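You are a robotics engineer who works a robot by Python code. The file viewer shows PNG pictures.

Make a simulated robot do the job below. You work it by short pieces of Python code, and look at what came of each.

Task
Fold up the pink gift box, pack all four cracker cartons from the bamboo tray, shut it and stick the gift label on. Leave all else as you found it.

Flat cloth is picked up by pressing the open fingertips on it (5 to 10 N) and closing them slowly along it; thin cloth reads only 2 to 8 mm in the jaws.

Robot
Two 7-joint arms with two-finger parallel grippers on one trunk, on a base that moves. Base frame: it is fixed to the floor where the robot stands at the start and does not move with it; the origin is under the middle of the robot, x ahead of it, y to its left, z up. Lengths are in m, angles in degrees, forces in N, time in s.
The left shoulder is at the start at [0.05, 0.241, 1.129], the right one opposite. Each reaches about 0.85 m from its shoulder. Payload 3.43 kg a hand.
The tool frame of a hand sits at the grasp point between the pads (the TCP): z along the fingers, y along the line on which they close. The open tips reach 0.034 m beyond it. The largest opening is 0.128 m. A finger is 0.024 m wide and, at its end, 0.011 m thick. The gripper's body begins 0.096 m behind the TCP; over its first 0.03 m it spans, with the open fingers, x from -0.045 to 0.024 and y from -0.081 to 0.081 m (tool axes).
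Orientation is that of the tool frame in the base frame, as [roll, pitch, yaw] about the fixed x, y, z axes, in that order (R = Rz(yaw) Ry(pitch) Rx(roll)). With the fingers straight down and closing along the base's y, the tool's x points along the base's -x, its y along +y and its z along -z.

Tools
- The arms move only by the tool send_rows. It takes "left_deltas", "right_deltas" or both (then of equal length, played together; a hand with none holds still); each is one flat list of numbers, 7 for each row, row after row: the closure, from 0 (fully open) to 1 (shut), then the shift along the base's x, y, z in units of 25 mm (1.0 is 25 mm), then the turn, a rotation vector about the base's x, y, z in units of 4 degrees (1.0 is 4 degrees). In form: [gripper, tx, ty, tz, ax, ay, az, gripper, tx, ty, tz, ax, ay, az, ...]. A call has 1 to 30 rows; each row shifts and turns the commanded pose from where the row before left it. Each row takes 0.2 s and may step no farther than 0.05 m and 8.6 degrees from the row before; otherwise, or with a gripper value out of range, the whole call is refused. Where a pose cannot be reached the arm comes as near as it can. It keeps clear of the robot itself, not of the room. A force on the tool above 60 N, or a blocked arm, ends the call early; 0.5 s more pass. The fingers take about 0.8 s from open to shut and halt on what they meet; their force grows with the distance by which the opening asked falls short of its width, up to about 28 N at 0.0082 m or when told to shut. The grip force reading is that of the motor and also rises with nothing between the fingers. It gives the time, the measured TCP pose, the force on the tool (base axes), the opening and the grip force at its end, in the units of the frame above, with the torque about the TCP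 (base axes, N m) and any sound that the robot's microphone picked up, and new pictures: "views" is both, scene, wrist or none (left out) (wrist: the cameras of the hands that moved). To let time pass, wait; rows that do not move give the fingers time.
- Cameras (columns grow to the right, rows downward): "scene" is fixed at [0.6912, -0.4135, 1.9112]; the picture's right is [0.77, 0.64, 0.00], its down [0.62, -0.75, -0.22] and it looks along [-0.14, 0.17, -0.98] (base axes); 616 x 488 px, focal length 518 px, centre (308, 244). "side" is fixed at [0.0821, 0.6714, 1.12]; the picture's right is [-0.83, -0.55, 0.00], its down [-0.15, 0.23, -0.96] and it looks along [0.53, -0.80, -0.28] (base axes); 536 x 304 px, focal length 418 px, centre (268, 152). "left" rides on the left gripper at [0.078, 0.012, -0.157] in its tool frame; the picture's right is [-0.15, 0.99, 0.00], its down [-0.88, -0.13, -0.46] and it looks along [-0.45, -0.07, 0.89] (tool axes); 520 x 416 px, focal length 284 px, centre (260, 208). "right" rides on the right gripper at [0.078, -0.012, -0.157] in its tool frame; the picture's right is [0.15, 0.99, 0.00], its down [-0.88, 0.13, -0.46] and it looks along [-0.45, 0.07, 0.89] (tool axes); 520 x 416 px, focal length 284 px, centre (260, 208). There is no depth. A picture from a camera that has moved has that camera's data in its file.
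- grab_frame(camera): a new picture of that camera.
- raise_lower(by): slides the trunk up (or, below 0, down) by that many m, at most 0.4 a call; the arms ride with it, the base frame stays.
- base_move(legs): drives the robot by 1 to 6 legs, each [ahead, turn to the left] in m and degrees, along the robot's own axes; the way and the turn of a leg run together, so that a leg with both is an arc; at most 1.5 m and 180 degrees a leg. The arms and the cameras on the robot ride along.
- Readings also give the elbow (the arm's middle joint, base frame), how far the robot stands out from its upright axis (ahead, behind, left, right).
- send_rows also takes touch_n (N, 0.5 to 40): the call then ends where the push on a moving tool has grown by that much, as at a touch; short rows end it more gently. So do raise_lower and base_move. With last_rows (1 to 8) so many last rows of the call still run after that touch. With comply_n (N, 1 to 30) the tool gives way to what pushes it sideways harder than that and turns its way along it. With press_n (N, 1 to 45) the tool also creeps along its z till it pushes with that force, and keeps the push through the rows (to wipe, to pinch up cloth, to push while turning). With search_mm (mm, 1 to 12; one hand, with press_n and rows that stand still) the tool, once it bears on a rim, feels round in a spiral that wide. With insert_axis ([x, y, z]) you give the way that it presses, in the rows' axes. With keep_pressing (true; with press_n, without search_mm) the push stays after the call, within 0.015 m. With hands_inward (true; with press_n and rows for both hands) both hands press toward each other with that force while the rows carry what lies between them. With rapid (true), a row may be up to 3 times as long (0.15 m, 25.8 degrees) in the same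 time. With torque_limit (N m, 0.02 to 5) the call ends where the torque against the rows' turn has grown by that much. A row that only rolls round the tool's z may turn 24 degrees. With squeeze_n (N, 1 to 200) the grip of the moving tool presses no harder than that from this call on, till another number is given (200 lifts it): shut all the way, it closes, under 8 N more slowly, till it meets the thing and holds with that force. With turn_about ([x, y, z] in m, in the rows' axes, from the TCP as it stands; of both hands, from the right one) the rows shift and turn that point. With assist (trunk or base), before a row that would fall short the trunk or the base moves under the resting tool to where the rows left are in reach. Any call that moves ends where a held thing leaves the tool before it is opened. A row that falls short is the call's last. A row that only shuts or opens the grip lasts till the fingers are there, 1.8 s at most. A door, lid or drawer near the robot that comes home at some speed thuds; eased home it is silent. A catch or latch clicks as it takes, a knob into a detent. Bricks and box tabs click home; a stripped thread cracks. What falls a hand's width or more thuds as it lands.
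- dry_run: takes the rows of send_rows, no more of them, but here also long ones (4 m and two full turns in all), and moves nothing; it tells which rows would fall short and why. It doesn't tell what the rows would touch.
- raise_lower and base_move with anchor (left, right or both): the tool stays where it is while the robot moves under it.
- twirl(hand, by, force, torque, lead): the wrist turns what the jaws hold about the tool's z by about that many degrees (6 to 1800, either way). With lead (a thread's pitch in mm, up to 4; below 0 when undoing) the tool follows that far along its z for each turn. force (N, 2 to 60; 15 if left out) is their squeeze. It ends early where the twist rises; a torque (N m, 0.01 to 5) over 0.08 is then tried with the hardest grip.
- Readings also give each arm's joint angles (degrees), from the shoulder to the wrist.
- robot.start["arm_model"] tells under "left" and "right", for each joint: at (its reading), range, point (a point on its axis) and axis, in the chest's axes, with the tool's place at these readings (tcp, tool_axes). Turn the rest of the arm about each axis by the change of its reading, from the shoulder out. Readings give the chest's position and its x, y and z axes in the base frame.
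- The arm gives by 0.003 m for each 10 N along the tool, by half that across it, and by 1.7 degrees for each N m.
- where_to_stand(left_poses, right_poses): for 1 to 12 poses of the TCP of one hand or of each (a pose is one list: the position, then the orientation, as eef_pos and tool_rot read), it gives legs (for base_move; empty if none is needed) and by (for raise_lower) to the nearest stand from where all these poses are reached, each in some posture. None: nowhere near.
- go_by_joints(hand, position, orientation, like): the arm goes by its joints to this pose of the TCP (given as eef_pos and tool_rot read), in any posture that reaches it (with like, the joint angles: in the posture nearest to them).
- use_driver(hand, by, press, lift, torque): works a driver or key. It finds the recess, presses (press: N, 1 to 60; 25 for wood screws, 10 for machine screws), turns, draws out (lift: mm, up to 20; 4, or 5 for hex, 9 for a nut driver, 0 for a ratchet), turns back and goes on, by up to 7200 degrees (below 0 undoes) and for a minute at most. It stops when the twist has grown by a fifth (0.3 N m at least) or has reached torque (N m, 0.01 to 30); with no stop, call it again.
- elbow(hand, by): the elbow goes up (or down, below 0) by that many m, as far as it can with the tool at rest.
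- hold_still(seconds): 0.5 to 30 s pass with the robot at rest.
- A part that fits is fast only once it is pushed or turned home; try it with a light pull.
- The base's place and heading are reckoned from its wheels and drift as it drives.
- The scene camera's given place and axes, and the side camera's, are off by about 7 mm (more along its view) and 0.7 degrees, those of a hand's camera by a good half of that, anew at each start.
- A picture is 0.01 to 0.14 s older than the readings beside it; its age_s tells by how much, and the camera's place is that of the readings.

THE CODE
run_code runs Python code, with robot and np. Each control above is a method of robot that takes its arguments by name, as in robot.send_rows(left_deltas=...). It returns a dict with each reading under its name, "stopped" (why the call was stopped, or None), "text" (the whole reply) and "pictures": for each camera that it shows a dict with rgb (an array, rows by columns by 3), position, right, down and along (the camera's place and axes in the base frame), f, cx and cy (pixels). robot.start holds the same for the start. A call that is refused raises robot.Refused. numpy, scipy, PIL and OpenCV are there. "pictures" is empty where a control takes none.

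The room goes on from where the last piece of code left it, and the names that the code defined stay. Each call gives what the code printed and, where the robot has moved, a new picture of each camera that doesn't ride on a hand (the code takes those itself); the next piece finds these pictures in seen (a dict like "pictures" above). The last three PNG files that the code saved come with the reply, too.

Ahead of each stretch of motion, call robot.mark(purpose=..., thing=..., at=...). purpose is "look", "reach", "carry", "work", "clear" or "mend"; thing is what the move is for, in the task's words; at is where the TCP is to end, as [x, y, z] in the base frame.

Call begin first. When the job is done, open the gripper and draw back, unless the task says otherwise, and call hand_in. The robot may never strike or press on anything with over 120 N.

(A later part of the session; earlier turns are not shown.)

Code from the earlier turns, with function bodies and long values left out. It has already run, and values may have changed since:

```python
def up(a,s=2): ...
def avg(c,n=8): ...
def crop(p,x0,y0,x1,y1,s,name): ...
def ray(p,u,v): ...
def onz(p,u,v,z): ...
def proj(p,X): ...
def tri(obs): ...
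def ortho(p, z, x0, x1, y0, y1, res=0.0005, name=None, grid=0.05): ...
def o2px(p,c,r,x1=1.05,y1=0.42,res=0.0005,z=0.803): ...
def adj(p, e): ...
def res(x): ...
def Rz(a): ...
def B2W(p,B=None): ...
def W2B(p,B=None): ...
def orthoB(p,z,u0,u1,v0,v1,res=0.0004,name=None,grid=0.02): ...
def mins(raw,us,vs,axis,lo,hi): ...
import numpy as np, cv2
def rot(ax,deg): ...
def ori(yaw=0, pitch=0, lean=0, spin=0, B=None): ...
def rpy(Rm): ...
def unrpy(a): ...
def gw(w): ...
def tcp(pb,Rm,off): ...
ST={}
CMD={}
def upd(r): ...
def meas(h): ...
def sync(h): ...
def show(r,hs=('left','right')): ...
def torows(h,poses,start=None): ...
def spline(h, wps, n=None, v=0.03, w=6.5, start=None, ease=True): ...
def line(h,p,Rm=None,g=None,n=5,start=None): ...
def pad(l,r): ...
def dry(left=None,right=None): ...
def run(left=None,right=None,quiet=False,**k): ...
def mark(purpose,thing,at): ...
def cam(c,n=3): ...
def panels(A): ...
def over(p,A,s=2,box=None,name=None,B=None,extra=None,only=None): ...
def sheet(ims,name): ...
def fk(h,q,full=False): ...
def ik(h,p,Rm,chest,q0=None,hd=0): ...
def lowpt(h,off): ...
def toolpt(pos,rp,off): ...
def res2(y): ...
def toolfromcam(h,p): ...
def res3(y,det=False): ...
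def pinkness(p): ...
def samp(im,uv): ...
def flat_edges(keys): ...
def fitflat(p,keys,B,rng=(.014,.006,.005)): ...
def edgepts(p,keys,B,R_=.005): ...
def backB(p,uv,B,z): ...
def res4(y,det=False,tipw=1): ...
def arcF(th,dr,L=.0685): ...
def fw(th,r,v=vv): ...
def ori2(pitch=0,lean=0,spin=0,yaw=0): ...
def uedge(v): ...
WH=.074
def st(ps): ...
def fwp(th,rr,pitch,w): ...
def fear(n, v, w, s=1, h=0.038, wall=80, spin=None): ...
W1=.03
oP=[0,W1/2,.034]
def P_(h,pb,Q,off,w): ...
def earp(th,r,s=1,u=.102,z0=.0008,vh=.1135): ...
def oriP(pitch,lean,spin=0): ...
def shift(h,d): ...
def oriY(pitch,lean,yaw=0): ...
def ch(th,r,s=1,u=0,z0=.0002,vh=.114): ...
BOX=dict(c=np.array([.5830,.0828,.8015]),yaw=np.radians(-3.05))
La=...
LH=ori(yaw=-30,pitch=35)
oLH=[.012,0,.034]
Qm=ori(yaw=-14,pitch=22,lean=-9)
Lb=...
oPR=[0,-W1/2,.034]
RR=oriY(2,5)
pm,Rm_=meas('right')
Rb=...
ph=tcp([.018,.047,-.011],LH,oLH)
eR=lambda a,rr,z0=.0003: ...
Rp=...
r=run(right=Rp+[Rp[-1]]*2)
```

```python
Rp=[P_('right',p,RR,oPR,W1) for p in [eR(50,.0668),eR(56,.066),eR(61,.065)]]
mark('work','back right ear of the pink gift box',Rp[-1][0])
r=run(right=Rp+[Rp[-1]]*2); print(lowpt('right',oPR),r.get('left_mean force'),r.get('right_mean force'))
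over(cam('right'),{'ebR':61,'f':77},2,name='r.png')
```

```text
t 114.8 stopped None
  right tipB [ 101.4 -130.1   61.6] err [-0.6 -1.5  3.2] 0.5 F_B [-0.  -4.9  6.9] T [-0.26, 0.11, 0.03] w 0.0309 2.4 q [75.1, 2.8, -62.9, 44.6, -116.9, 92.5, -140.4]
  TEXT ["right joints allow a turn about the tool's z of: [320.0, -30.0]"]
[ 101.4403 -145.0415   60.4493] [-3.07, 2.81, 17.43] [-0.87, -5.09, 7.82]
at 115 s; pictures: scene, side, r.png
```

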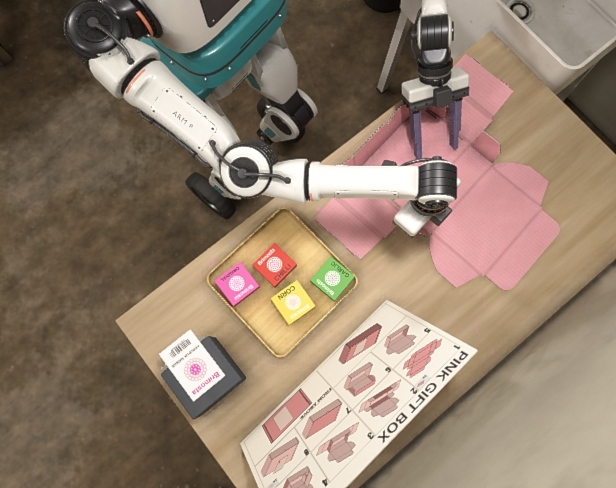

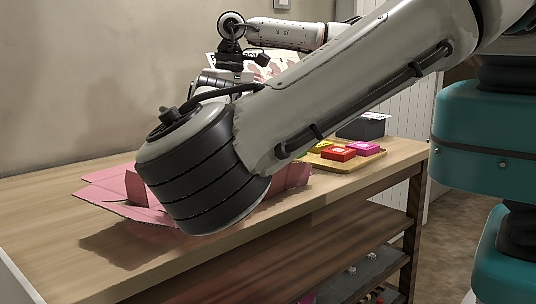

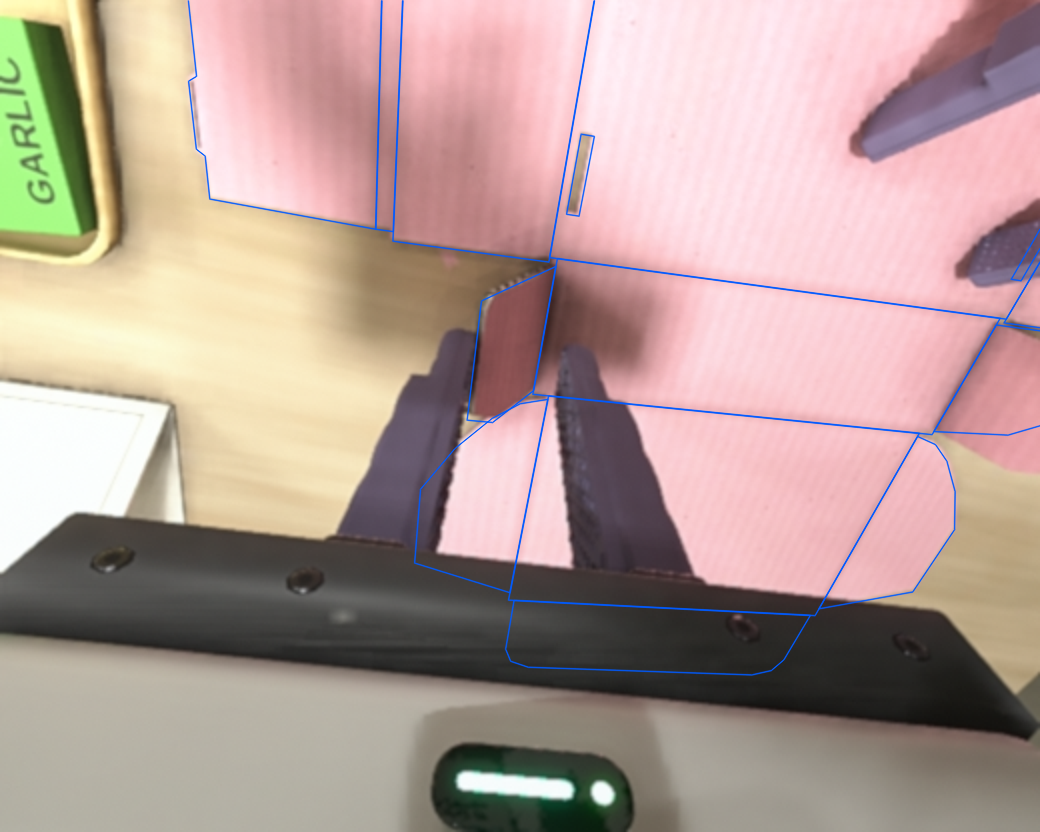

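```python
shift('right',[-1.2,0,0])
RR2=oriP(10,20); Qm=oriP(5,11)
Ra=spline('right',[P_('right',eR(58,.077),RR,oPR,W1),P_('right',eR(32,.082),Qm,oPR,W1),P_('right',[.102,-.186,.015],RR2,oPR,W1)],v=.016)
Rb=[P_('right',p,RR2,oPR,W1) for p in [[.102,-.176,.015]]+[eR(a,rr) for a,rr in[(20,.058),(31,.057),(44,.056),(58,.055),(73,.055),(88,.055),(103,.055),(118,.055),(132,.055),(144,.056),(154,.056),(161.5,.056)]]]
r=dry(right=Ra+Rb)
if 'short' not in r['text']:
    mark('reach','back right ear of the pink gift box',Ra[-1][0]); r=run(right=Ra,quiet=True)
    mark('work','back right ear of the pink gift box',Rb[-1][0]); r=run(right=Rb+[Rb[-1]]*2); print(lowpt('right',oPR),r.get('left_mean force'),r.get('right_mean force'))
    over(cam('right'),{'ebR':166,'f':77},2,name='r.png')
```

```text
DRY every row is in reach
t 121.0 stopped None
  right tipB [104.  -44.3  22.1] err [ 2.   0.1 -1.1] 0.1 F_B [-0.3 -0.8 -0.5] T [-0.05, 0.02, 0.0] w 0.0304 0.1 q [64.3, 3.5, -58.8, 54.2, -120.7, 75.2, -134.2]
  TEXT ["right joints allow a turn about the tool's z of: [320.0, -40.0]"]
[103.9524 -58.3882  16.9953] [-3.82, 2.11, 18.24] [-0.35, -0.39, 0.68]
at 121 s; pictures: scene, side, r.png
```

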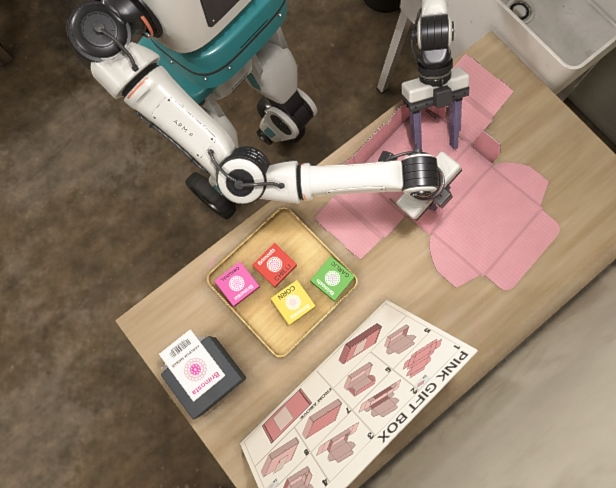

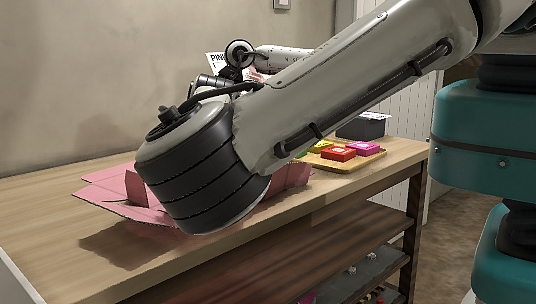

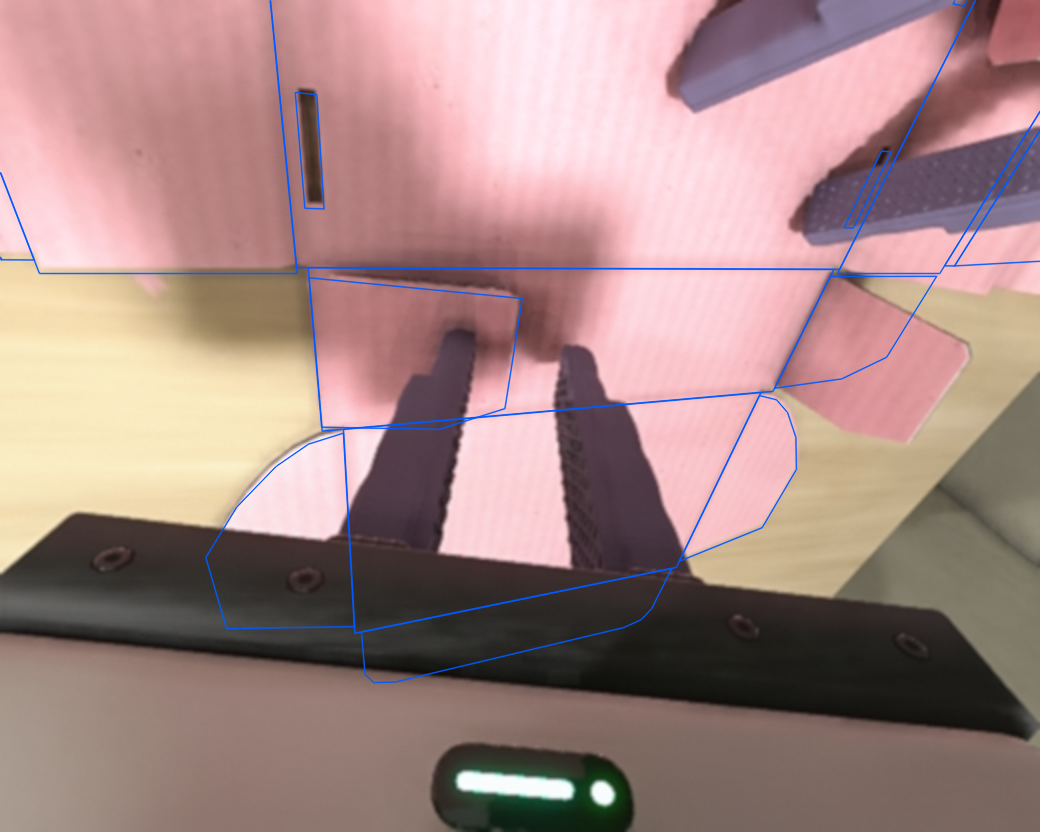

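```python
shift('right',[1.2,0,0])
oV=[0,0,.019]; SP,NP=.038,.053
def crank(th,pitch,w,dv=0,dz=0,s=SP,n=NP):
    t=np.radians(th); return P_('right',[.074+s*np.cos(t)-n*np.sin(t),-.1128+dv,.0008+s*np.sin(t)+n*np.cos(t)+dz],ori2(pitch=pitch),oV,w)
Ra=spline('right',[P_('right',earp(135,.056,s=-1,vh=.1117,u=.104),oriP(8,15),oPR,W1),P_('right',earp(103,.055,s=-1,vh=.1117,u=.108),oriP(4,6),oPR,W1),crank(0,1,.026),crank(0,1,.016)],v=.02)
CR=[crank(th,p,0) for th,p in [(2,3),(6,7),(12,13),(19,20),(26,27),(33,34),(40,40),(47,44),(54,47),(61,49),(68,51),(75,52),(82,53),(88,54),(92,54)]]
r=dry(right=Ra+CR)
if 'short' not in r['text']:
    mark('reach','back right ear of the pink gift box',Ra[-1][0]); r=run(right=Ra+[Ra[-1]]); print(lowpt('right',oV))
    over(cam('right'),{'ebR':88,'f':77},2,name='r.png')
```

```text
DRY every row is in reach
t 122.8 stopped None
  right tipB [ 112.1 -112.    38.1] err [-0.1  0.7 -0.7] 0.2 F_B [-0.9  0.6 -0.1] T [-0.01, 0.03, 0.0] w 0.0164 0.2 q [80.2, -13.9, -64.4, 12.5, -119.4, 85.7, -151.7]
  TEXT ["right joints allow a turn about the tool's z of: [320.0, -20.0]"]
[ 111.8222 -112.0583   53.1025]
at 123 s; pictures: scene, side, r.png
```

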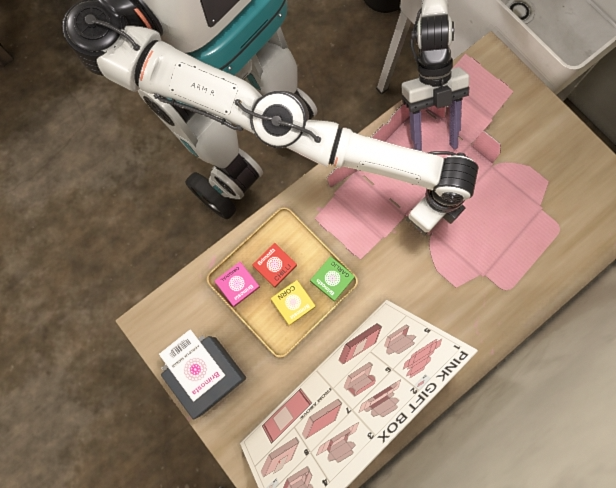

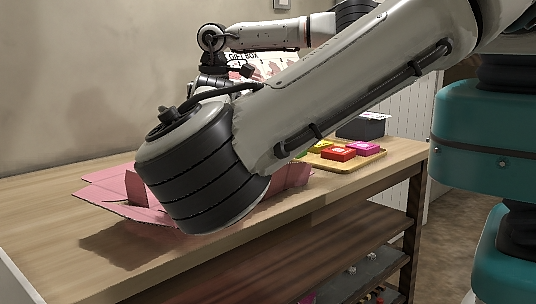

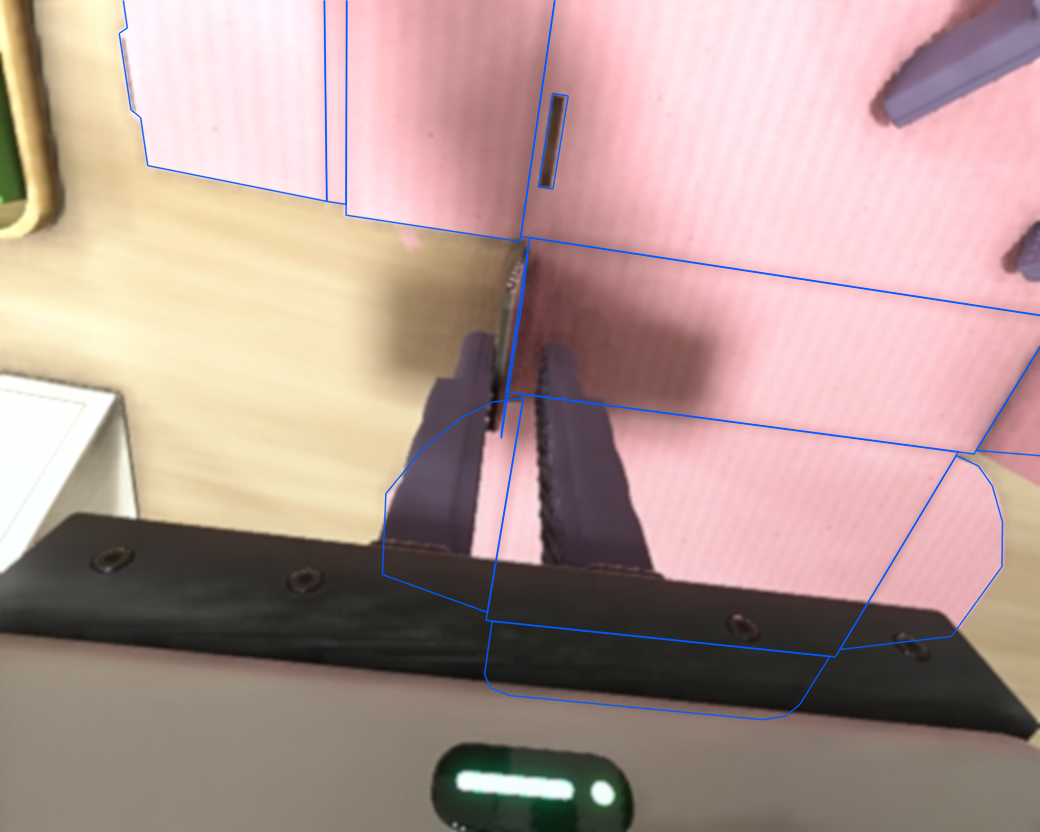

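```python
mark('work','back wall of the pink gift box',CR[6][0])
r=run(left=line('left',CMD['left'][0]+[-.001,.001,-.007],n=3),quiet=True)
r=run(right=[crank(0,1,0)],squeeze_n=13)
r=run(right=CR[:7]+[CR[6]]*2); show(r,['left']); print(lowpt('right',oV),r.get('left_mean force'),r.get('right_mean force'))
A={'ebL':86,'f':77,'efL':90,'oL':27,'efR':-13,'ebR':90,'b':40}
over(cam('right'),A,2,name='r.png');over(cam('scene'),A,4,(290,40,600,300),name='s.png')
```

```text
t 125.7 stopped None
  right tipB [ 111.3 -113.    38.3] err [-1.  -0.2 -0.5] 0.1 F_B [-0.4  0.1  2.7] T [-0.02, 0.12, 0.01] w 0.0022 14.6 q [79.6, -12.7, -64.6, 15.1, -119.5, 86.2, -150.5]
  TEXT ["right joints allow a turn about the tool's z of: [20.0, -20.0]"]
t 127.6 stopped None
  right tipB [  81.  -113.    54.4] err [ 2.2 -0.3 -0.1] 0.4 F_B [4.8 0.6 3.1] T [-0.07, -0.02, 0.05] w 0.0022 14.8 q [63.3, 16.4, -78.9, 94.4, -154.6, 85.5, -102.3]
  TEXT ["right joints allow a turn about the tool's z of: [280.0, -110.0]"]
t 127.6 stopped None
  left tipB [27.5 42.7  8.3] err [ 1.3  0.  18.9] 1.7 F_B [-5.5  4.1 29. ] T [-0.15, 0.04, 0.07] w 0.0738 0.1 q [45.4, 43.8, -61.8, 106.5, -134.9, 59.4, -155.9]
  TEXT ["right joints allow a turn about the tool's z of: [280.0, -110.0]"]
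[  71.2862 -113.0083   65.8094] [-5.12, 4.53, 27.98] [3.31, -1.21, 3.17]
at 128 s; pictures: scene, side, r.png, s.png
```

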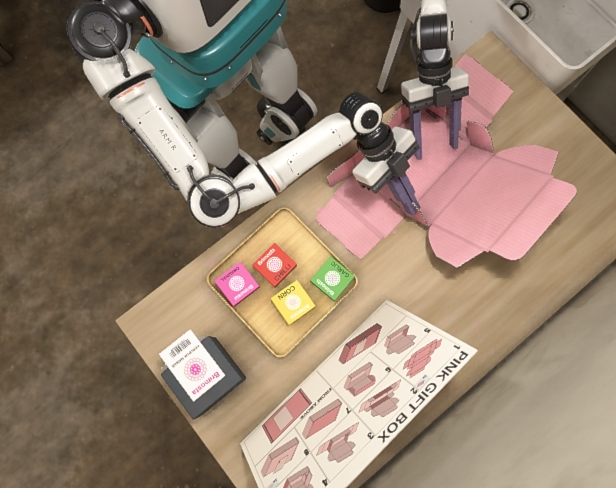

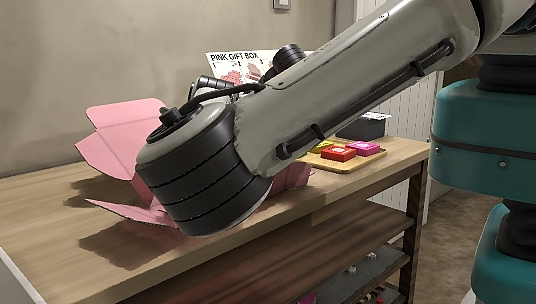

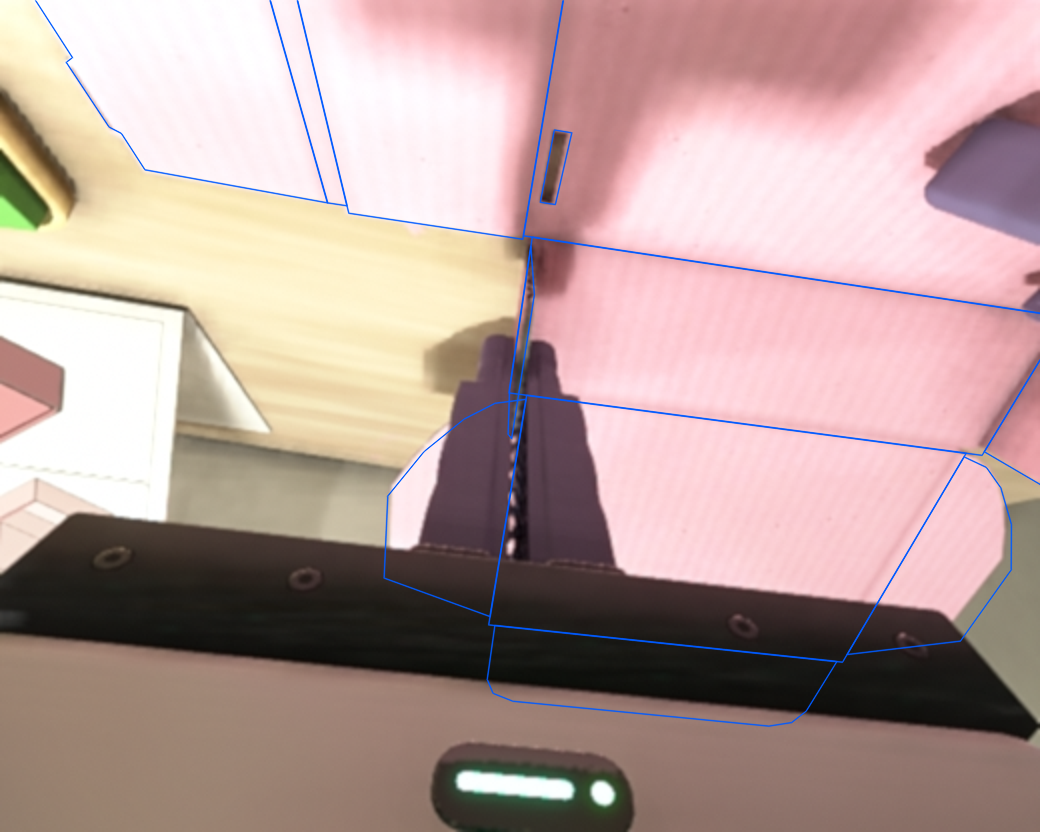

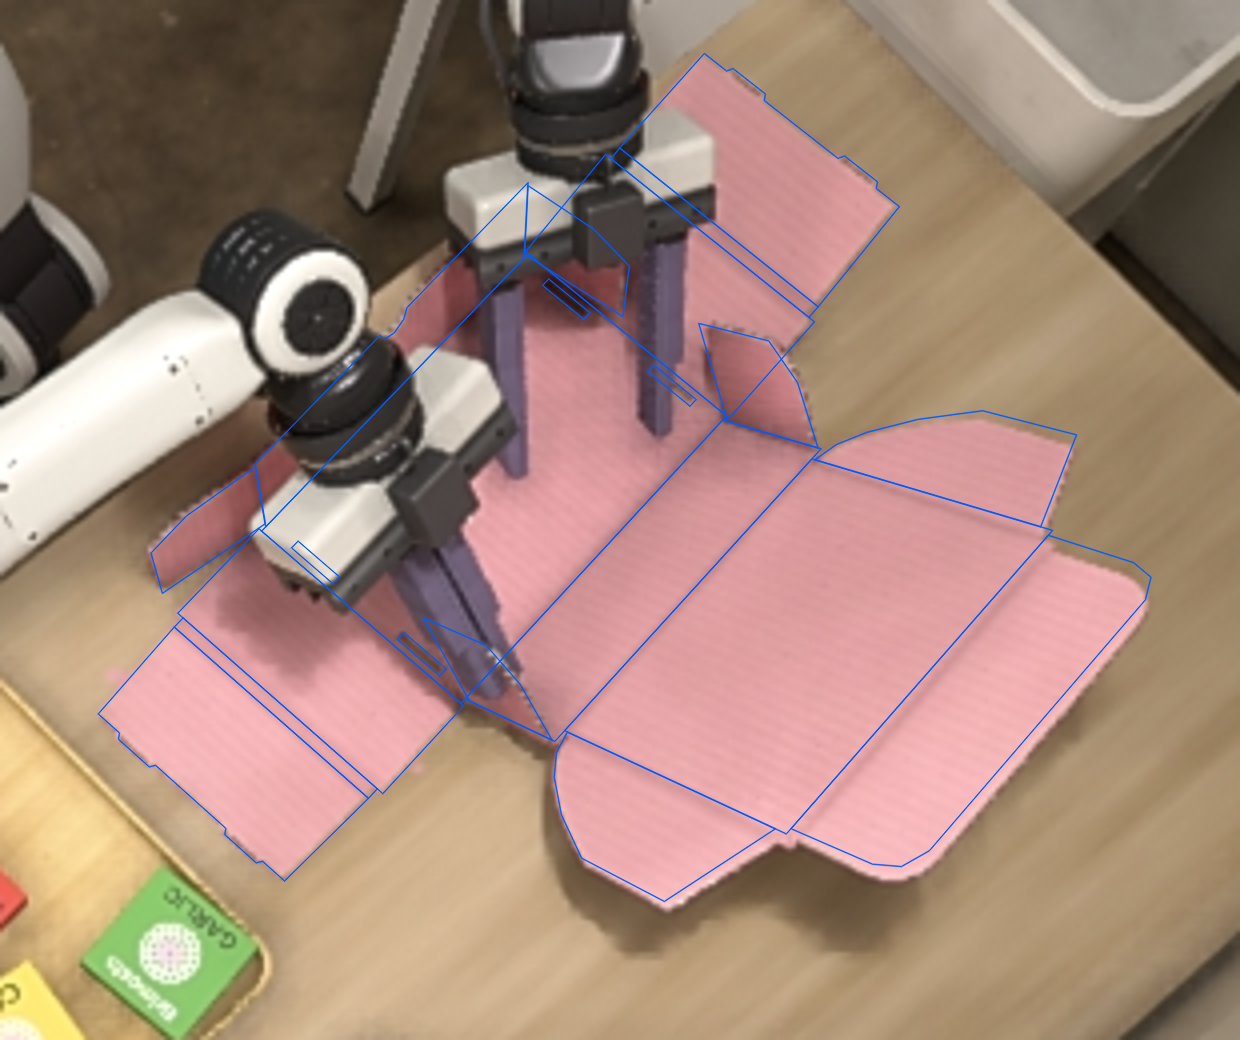

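```python
mark('work','back wall of the pink gift box',CR[-1][0])
r=run(right=CR[7:]+[CR[-1]]*2); show(r,['left']); print(lowpt('right',oV),r.get('left_mean force'),r.get('right_mean force'))
Bs=fitflat(cam('scene'),['iR','oR'],BOX)
A={'ebL':86,'f':77,'efL':90,'oL':27,'efR':-13,'ebR':90,'b':88}
over(cam('right'),A,2,name='r.png');over(cam('scene'),A,4,(290,40,600,300),name='s.png');over(cam('left'),A,2,name='l.png')
```

```text
t 129.9 stopped None
  right tipB [  35.  -112.9   31.3] err [ 2.8 -0.3  2.6] 1.2 F_B [ 1.  -1.   7.7] T [-0.02, -0.35, -0.13] w 0.0023 12.0 q [76.1, 14.4, -112.1, 105.1, -164.6, 86.5, -67.4]
  TEXT ["right joints allow a turn about the tool's z of: [240.0, -140.0]"]
t 129.9 stopped None
  left tipB [27.2 42.5  8.3] err [ 1.1 -0.2 18.9] 1.6 F_B [-4.7  4.5 27.2] T [-0.19, 0.03, -0.08] w 0.0738 0.0 q [45.4, 43.8, -61.8, 106.4, -134.7, 59.2, -156.1]
  TEXT ["right joints allow a turn about the tool's z of: [240.0, -140.0]"]
[  22.7234 -112.9166   39.8567] [-4.28, 4.26, 27.49] [1.76, -1.91, 8.34]
fit n 59 med res mm 0.13 [0.5822 0.0815 0.8015] -3.33
at 130 s; pictures: scene, side, r.png, s.png, l.png
```

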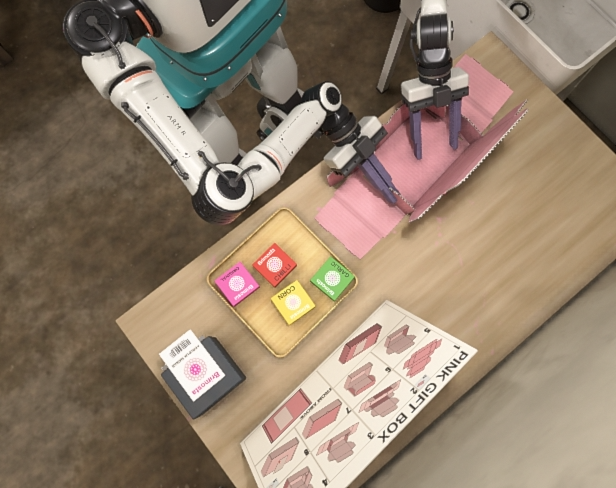

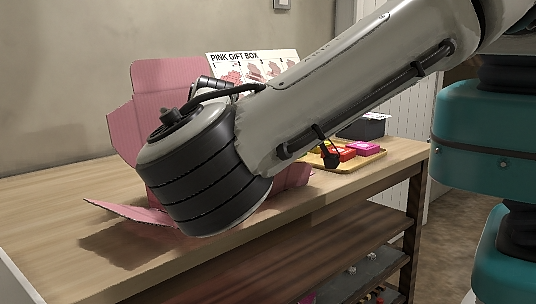

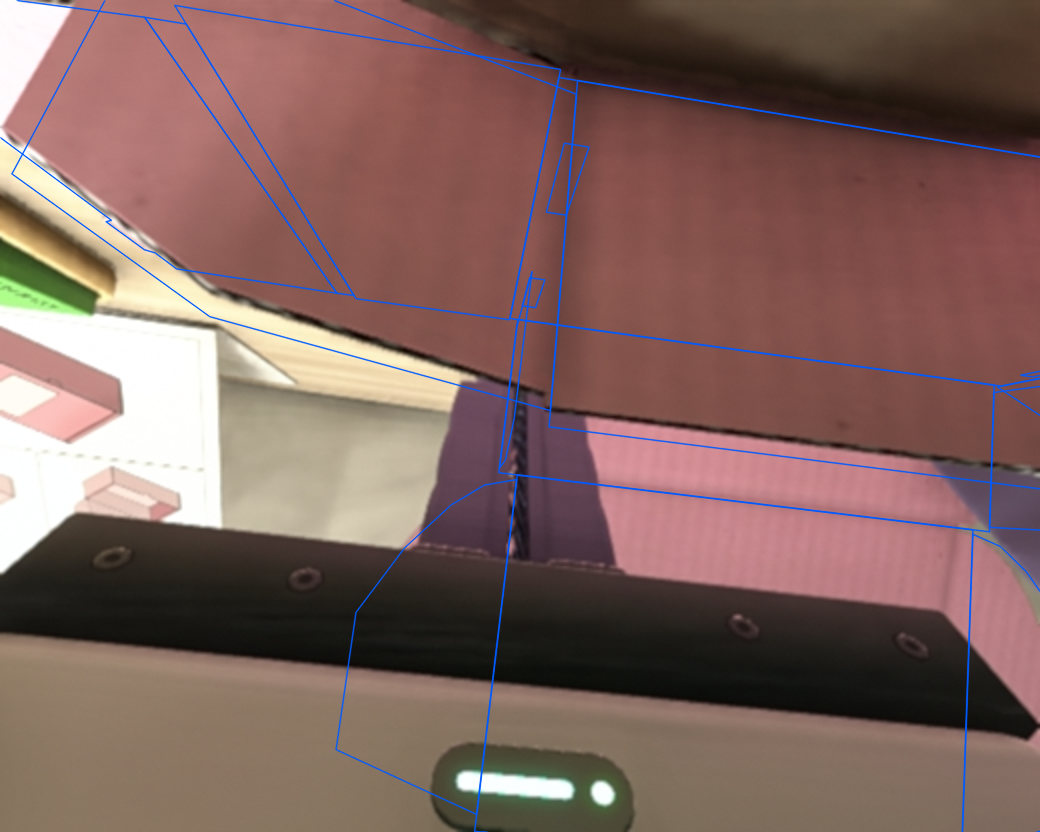

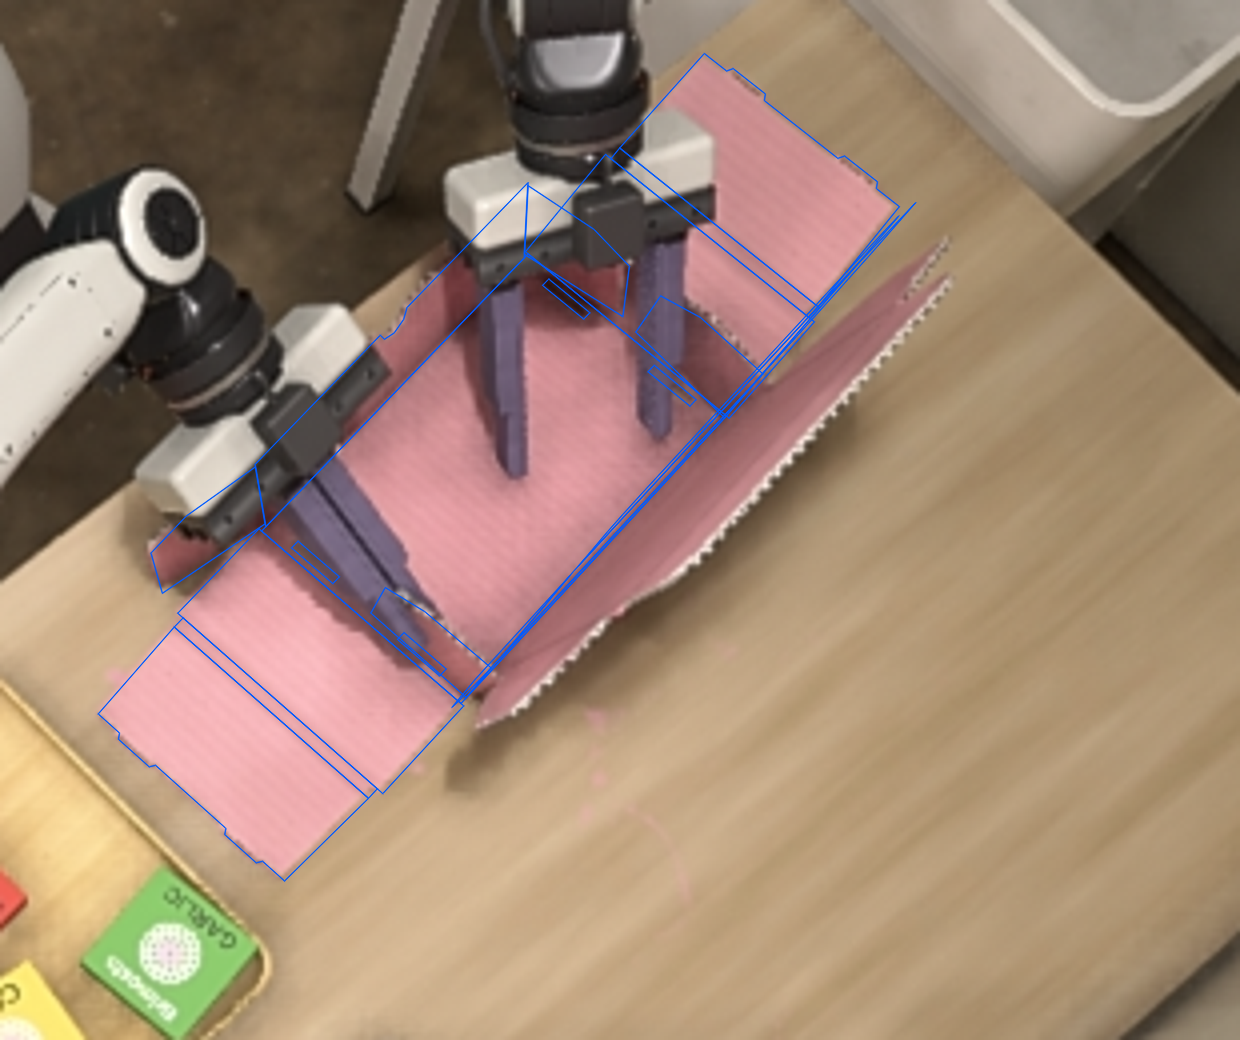

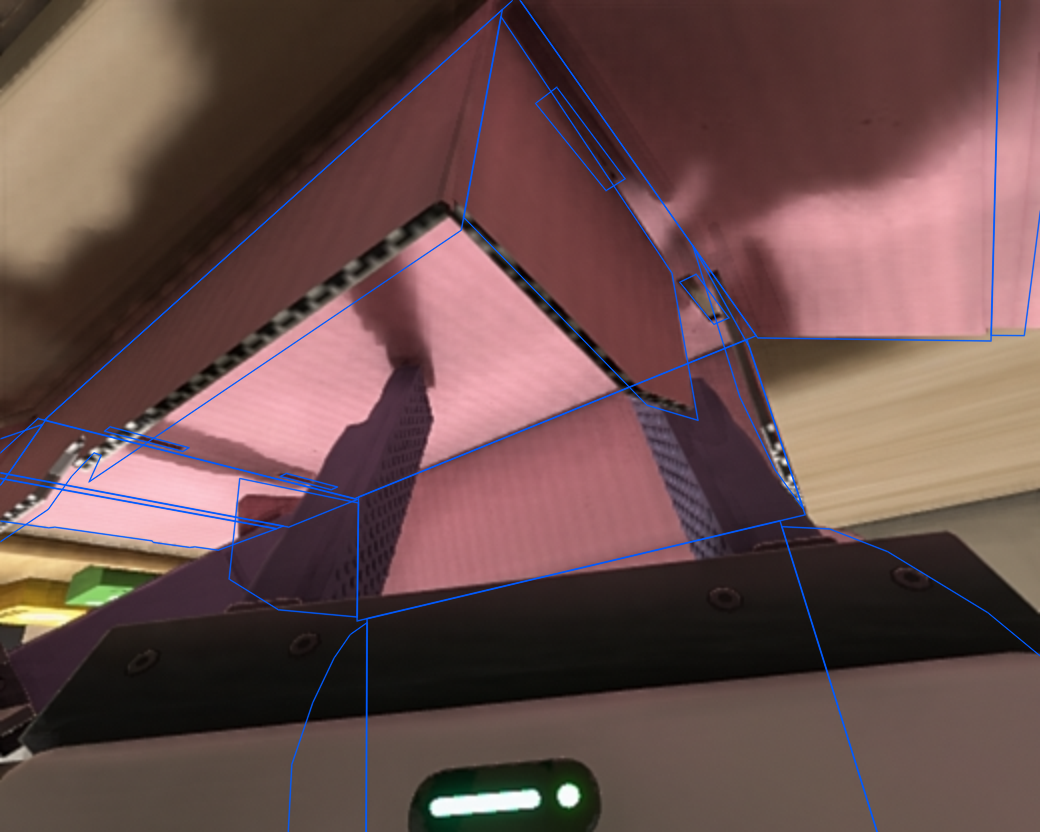

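```python
BOX=dict(c=np.array([.5825,.0820,.8015]),yaw=np.radians(-3.15))
pe=CMD['right'][0]+[-.001,0,-.003]
mark('work','back wall of the pink gift box',pe)
r=run(right=line('right',pe,n=2),quiet=True)
r=run(right=[CMD['right']]*3,squeeze_n=200)
W2=.060
def sideP(s,v,z,lam,w=W2,back=True,u=0.,pitch=6):
    # inner finger: back edge of the tip (back) or pad edge
    Q=oriY(pitch,-s*lam); off=[0,-s*(w/2+.009),.0325] if back else [0,-s*w/2,.034]
    return (tcp([u,s*v,z],Q,off),Q,gw(w))
def arcp(v0,z0,r,deg): t=np.radians(deg); return v0+r*np.cos(t),z0+r*np.sin(t)
pm,Rm_=meas('left')
La=spline('left',[(pm+[0,0,.006],CMD['left'][1],gw(WH)),P_('left',[.008,.055,.085],ori(yaw=-22,pitch=26),oLH,.068),sideP(1,.20,.105,14,pitch=10),sideP(1,.256,.075,26),sideP(1,.246,.052,30)],v=.028)
S2=[sideP(1,*arcp(.116,.001,rr,a),lam) for a,rr,lam in[(24,.131,30),(30,.128,30),(38,.127,30),(47,.126,30),(57,.126,29),(67,.126,28),(77,.126,27),(87,.126,26),(95,.126,25)]]
S3=[sideP(1,*arcp(.116,.069,.058,a),lam) for a,lam in[(112,24),(124,22),(136,20)]]
r=dry(La+S2+S3)
if 'short' not in r['text']:
    mark('reach','left side wall of the pink gift box',La[-1][0]); r=run(La); show(r,['right'])
    Bs=fitflat(cam('scene'),['iR','oR'],BOX)
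    A={'ebL':86,'f':75,'efL':90,'oL':27,'efR':-13,'ebR':90,'b':87}
    over(cam('scene'),A,4,(290,40,600,300),name='s.png');over(cam('left'),A,2,name='l.png')
```

```text
t 131.4 stopped None
  right tipB [  33.  -112.8   28.5] err [ 1.1 -0.7  2.8] 1.3 F_B [-0.9 -1.7  9.9] T [-0.04, -0.43, -0.14] w 0.0019 28.0 q [78.7, 12.8, -115.4, 105.0, -162.7, 86.0, -63.9]
  TEXT ["right joints allow a turn about the tool's z of: [240.0, -140.0]"]
DRY left hand would fall short: row 15, 16, 17, 18 (row 15: joint 7 at its end (1 is at the shoulder); short by 0.005 m and 1.0 degrees; another posture of the arm reaches the last pose; with assist the robot looks for a place from which the rows are in reach)
at 131 s; pictures: scene, side
```

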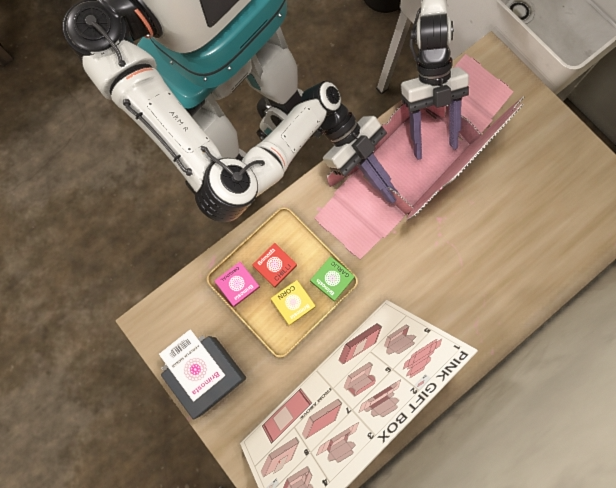

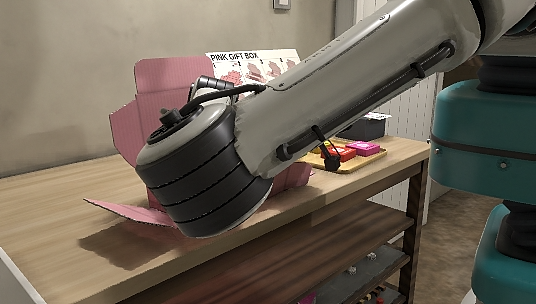

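```python
def sideP(s,v,z,lam,w=W2,back=True,u=0.,pitch=6,yaw=0):
    Q=oriY(pitch,-s*lam,yaw); off=[0,-s*(w/2+.009),.0325] if back else [0,-s*w/2,.034]
    return (tcp([u,s*v,z],Q,off),Q,gw(w))
La=spline('left',[(pm+[0,0,.006],CMD['left'][1],gw(WH)),P_('left',[.008,.055,.085],ori(yaw=-22,pitch=26),oLH,.068),sideP(1,.20,.105,14,pitch=10,yaw=3),sideP(1,.256,.075,24,yaw=10),sideP(1,.247,.052,27,yaw=10)],v=.028)
S2=[sideP(1,*arcp(.116,.001,rr,a),lam,yaw=yw) for a,rr,lam,yw in[(24,.132,27,10),(30,.129,27,9),(38,.128,27,8),(47,.127,27,6),(57,.126,27,4),(67,.126,27,2),(77,.126,27,0),(87,.126,26,0),(95,.126,25,0)]]
r=dry(La+S2+S3)
if 'short' not in r['text']:
    mark('reach','left side wall of the pink gift box',La[-1][0]); r=run(La); show(r,['right'])
    Bs=fitflat(cam('scene'),['iR','oR'],BOX)
    A={'ebL':86,'f':75,'efL':90,'oL':27,'efR':-13,'ebR':90,'b':87}
    over(cam('scene'),A,4,(290,40,600,300),name='s.png');over(cam('left'),A,2,name='l.png')
```

```text
DRY every row is in reach
t 135.5 stopped None
  left tipB [ -4.4 281.4  34.8] err [-0.5  0.5  1.7] 0.2 F_B [ 0.5 -0.4 -0.1] T [0.03, 0.05, 0.01] w 0.0609 0.1 q [47.5, 57.7, -42.9, 73.8, -88.0, 81.0, -169.7]
  TEXT ["left joints allow a turn about the tool's z of: [0.0, -340.0]"]
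t 135.5 stopped None
  right tipB [  33.1 -112.5   28.4] err [ 1.3 -0.4  2.8] 1.1 F_B [-3.2 -2.7 11.4] T [-0.07, -0.43, -0.22] w 0.0019 28.2 q [78.6, 12.7, -115.5, 105.1, -162.8, 86.3, -63.8]
  TEXT ["left joints allow a turn about the tool's z of: [0.0, -340.0]"]
fit n 64 med res mm 0.18 [0.5831 0.0815 0.8015] -3.49
at 135 s; pictures: scene, side, s.png, l.png
```

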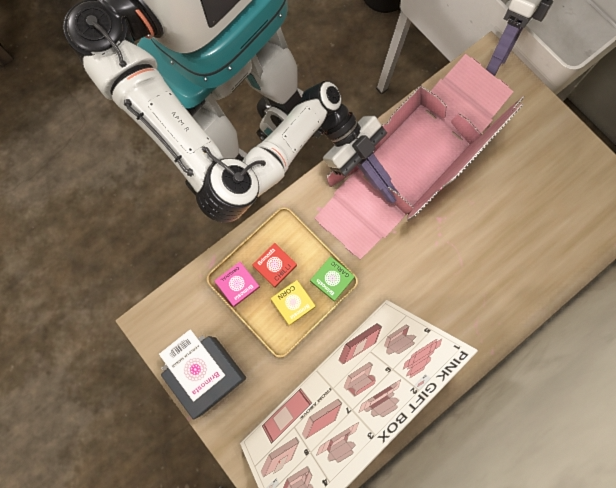

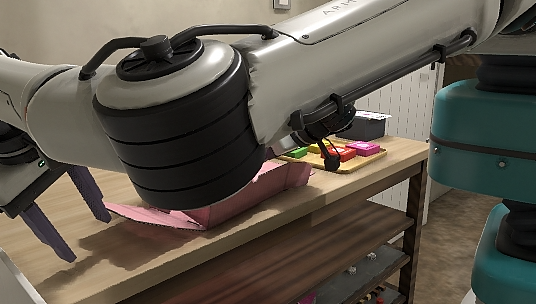

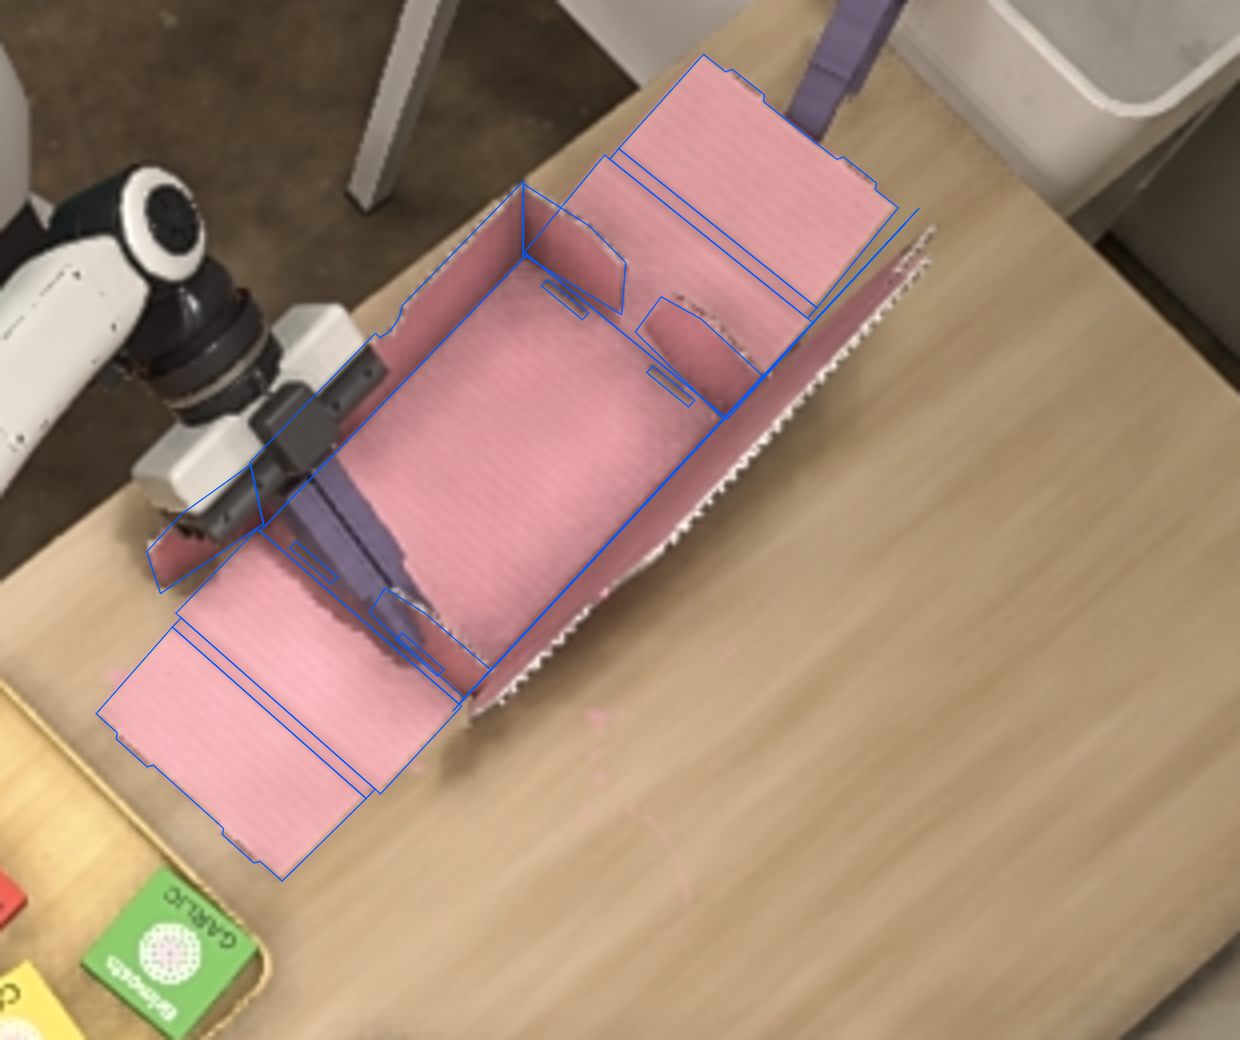

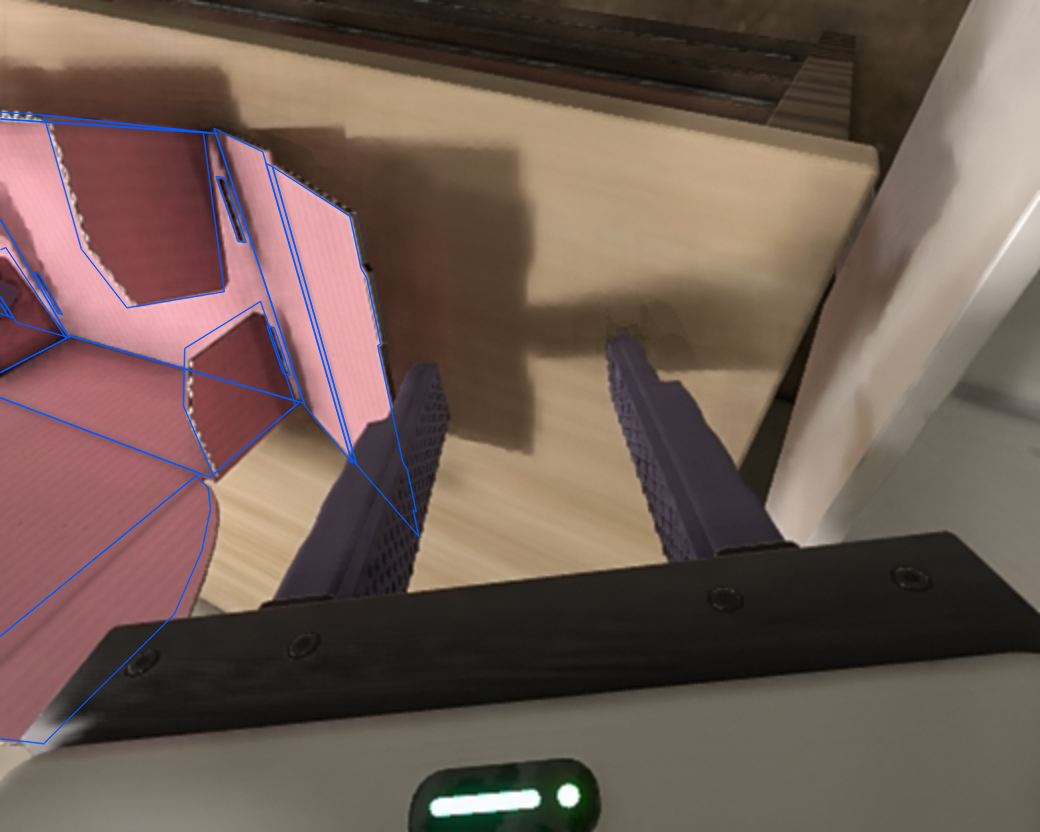

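```python
mark('work','left side wall of the pink gift box',S3[-1][0])
r=run(S2+S3+[S3[-1]]*2); show(r,['right']); print(r.get('left_mean force'),r.get('right_mean force'))
Bs=fitflat(cam('scene'),['iR','oR'],BOX)
A={'ebL':90,'f':77,'efL':92,'oL':90,'sL':35,'iL':15,'efR':-13,'ebR':90,'b':85}
over(cam('scene'),A,4,(290,40,600,300),name='s.png',B=Bs);over(cam('left'),A,2,name='l.png',B=Bs)
```

```text
t 138.5 stopped None
  left tipB [  1.5 111.9  96. ] err [-0.1  1.3  1.4] 0.3 F_B [-0.8  2.9  0.4] T [0.02, 0.03, -0.08] w 0.0606 0.0 q [59.4, 43.5, -51.3, 90.6, -99.1, 89.5, -146.2]
  TEXT ["left joints allow a turn about the tool's z of: [20.0, -330.0]"]
t 138.5 stopped None
  right tipB [  34.8 -110.8   29.5] err [3.  1.  3.8] 1.2 F_B [-2.8 -2.3 10.4] T [-0.05, -0.48, -0.11] w 0.0019 28.6 q [77.8, 12.5, -116.2, 104.0, -163.8, 85.5, -63.4]
  TEXT ["left joints allow a turn about the tool's z of: [20.0, -330.0]"]
[-0.51, 2.34, 0.49] [-1.82, -1.3, 10.88]
fit n 62 med res mm 0.23 [0.582  0.0813 0.8015] -2.57
at 139 s; pictures: scene, side, s.png, l.png
```

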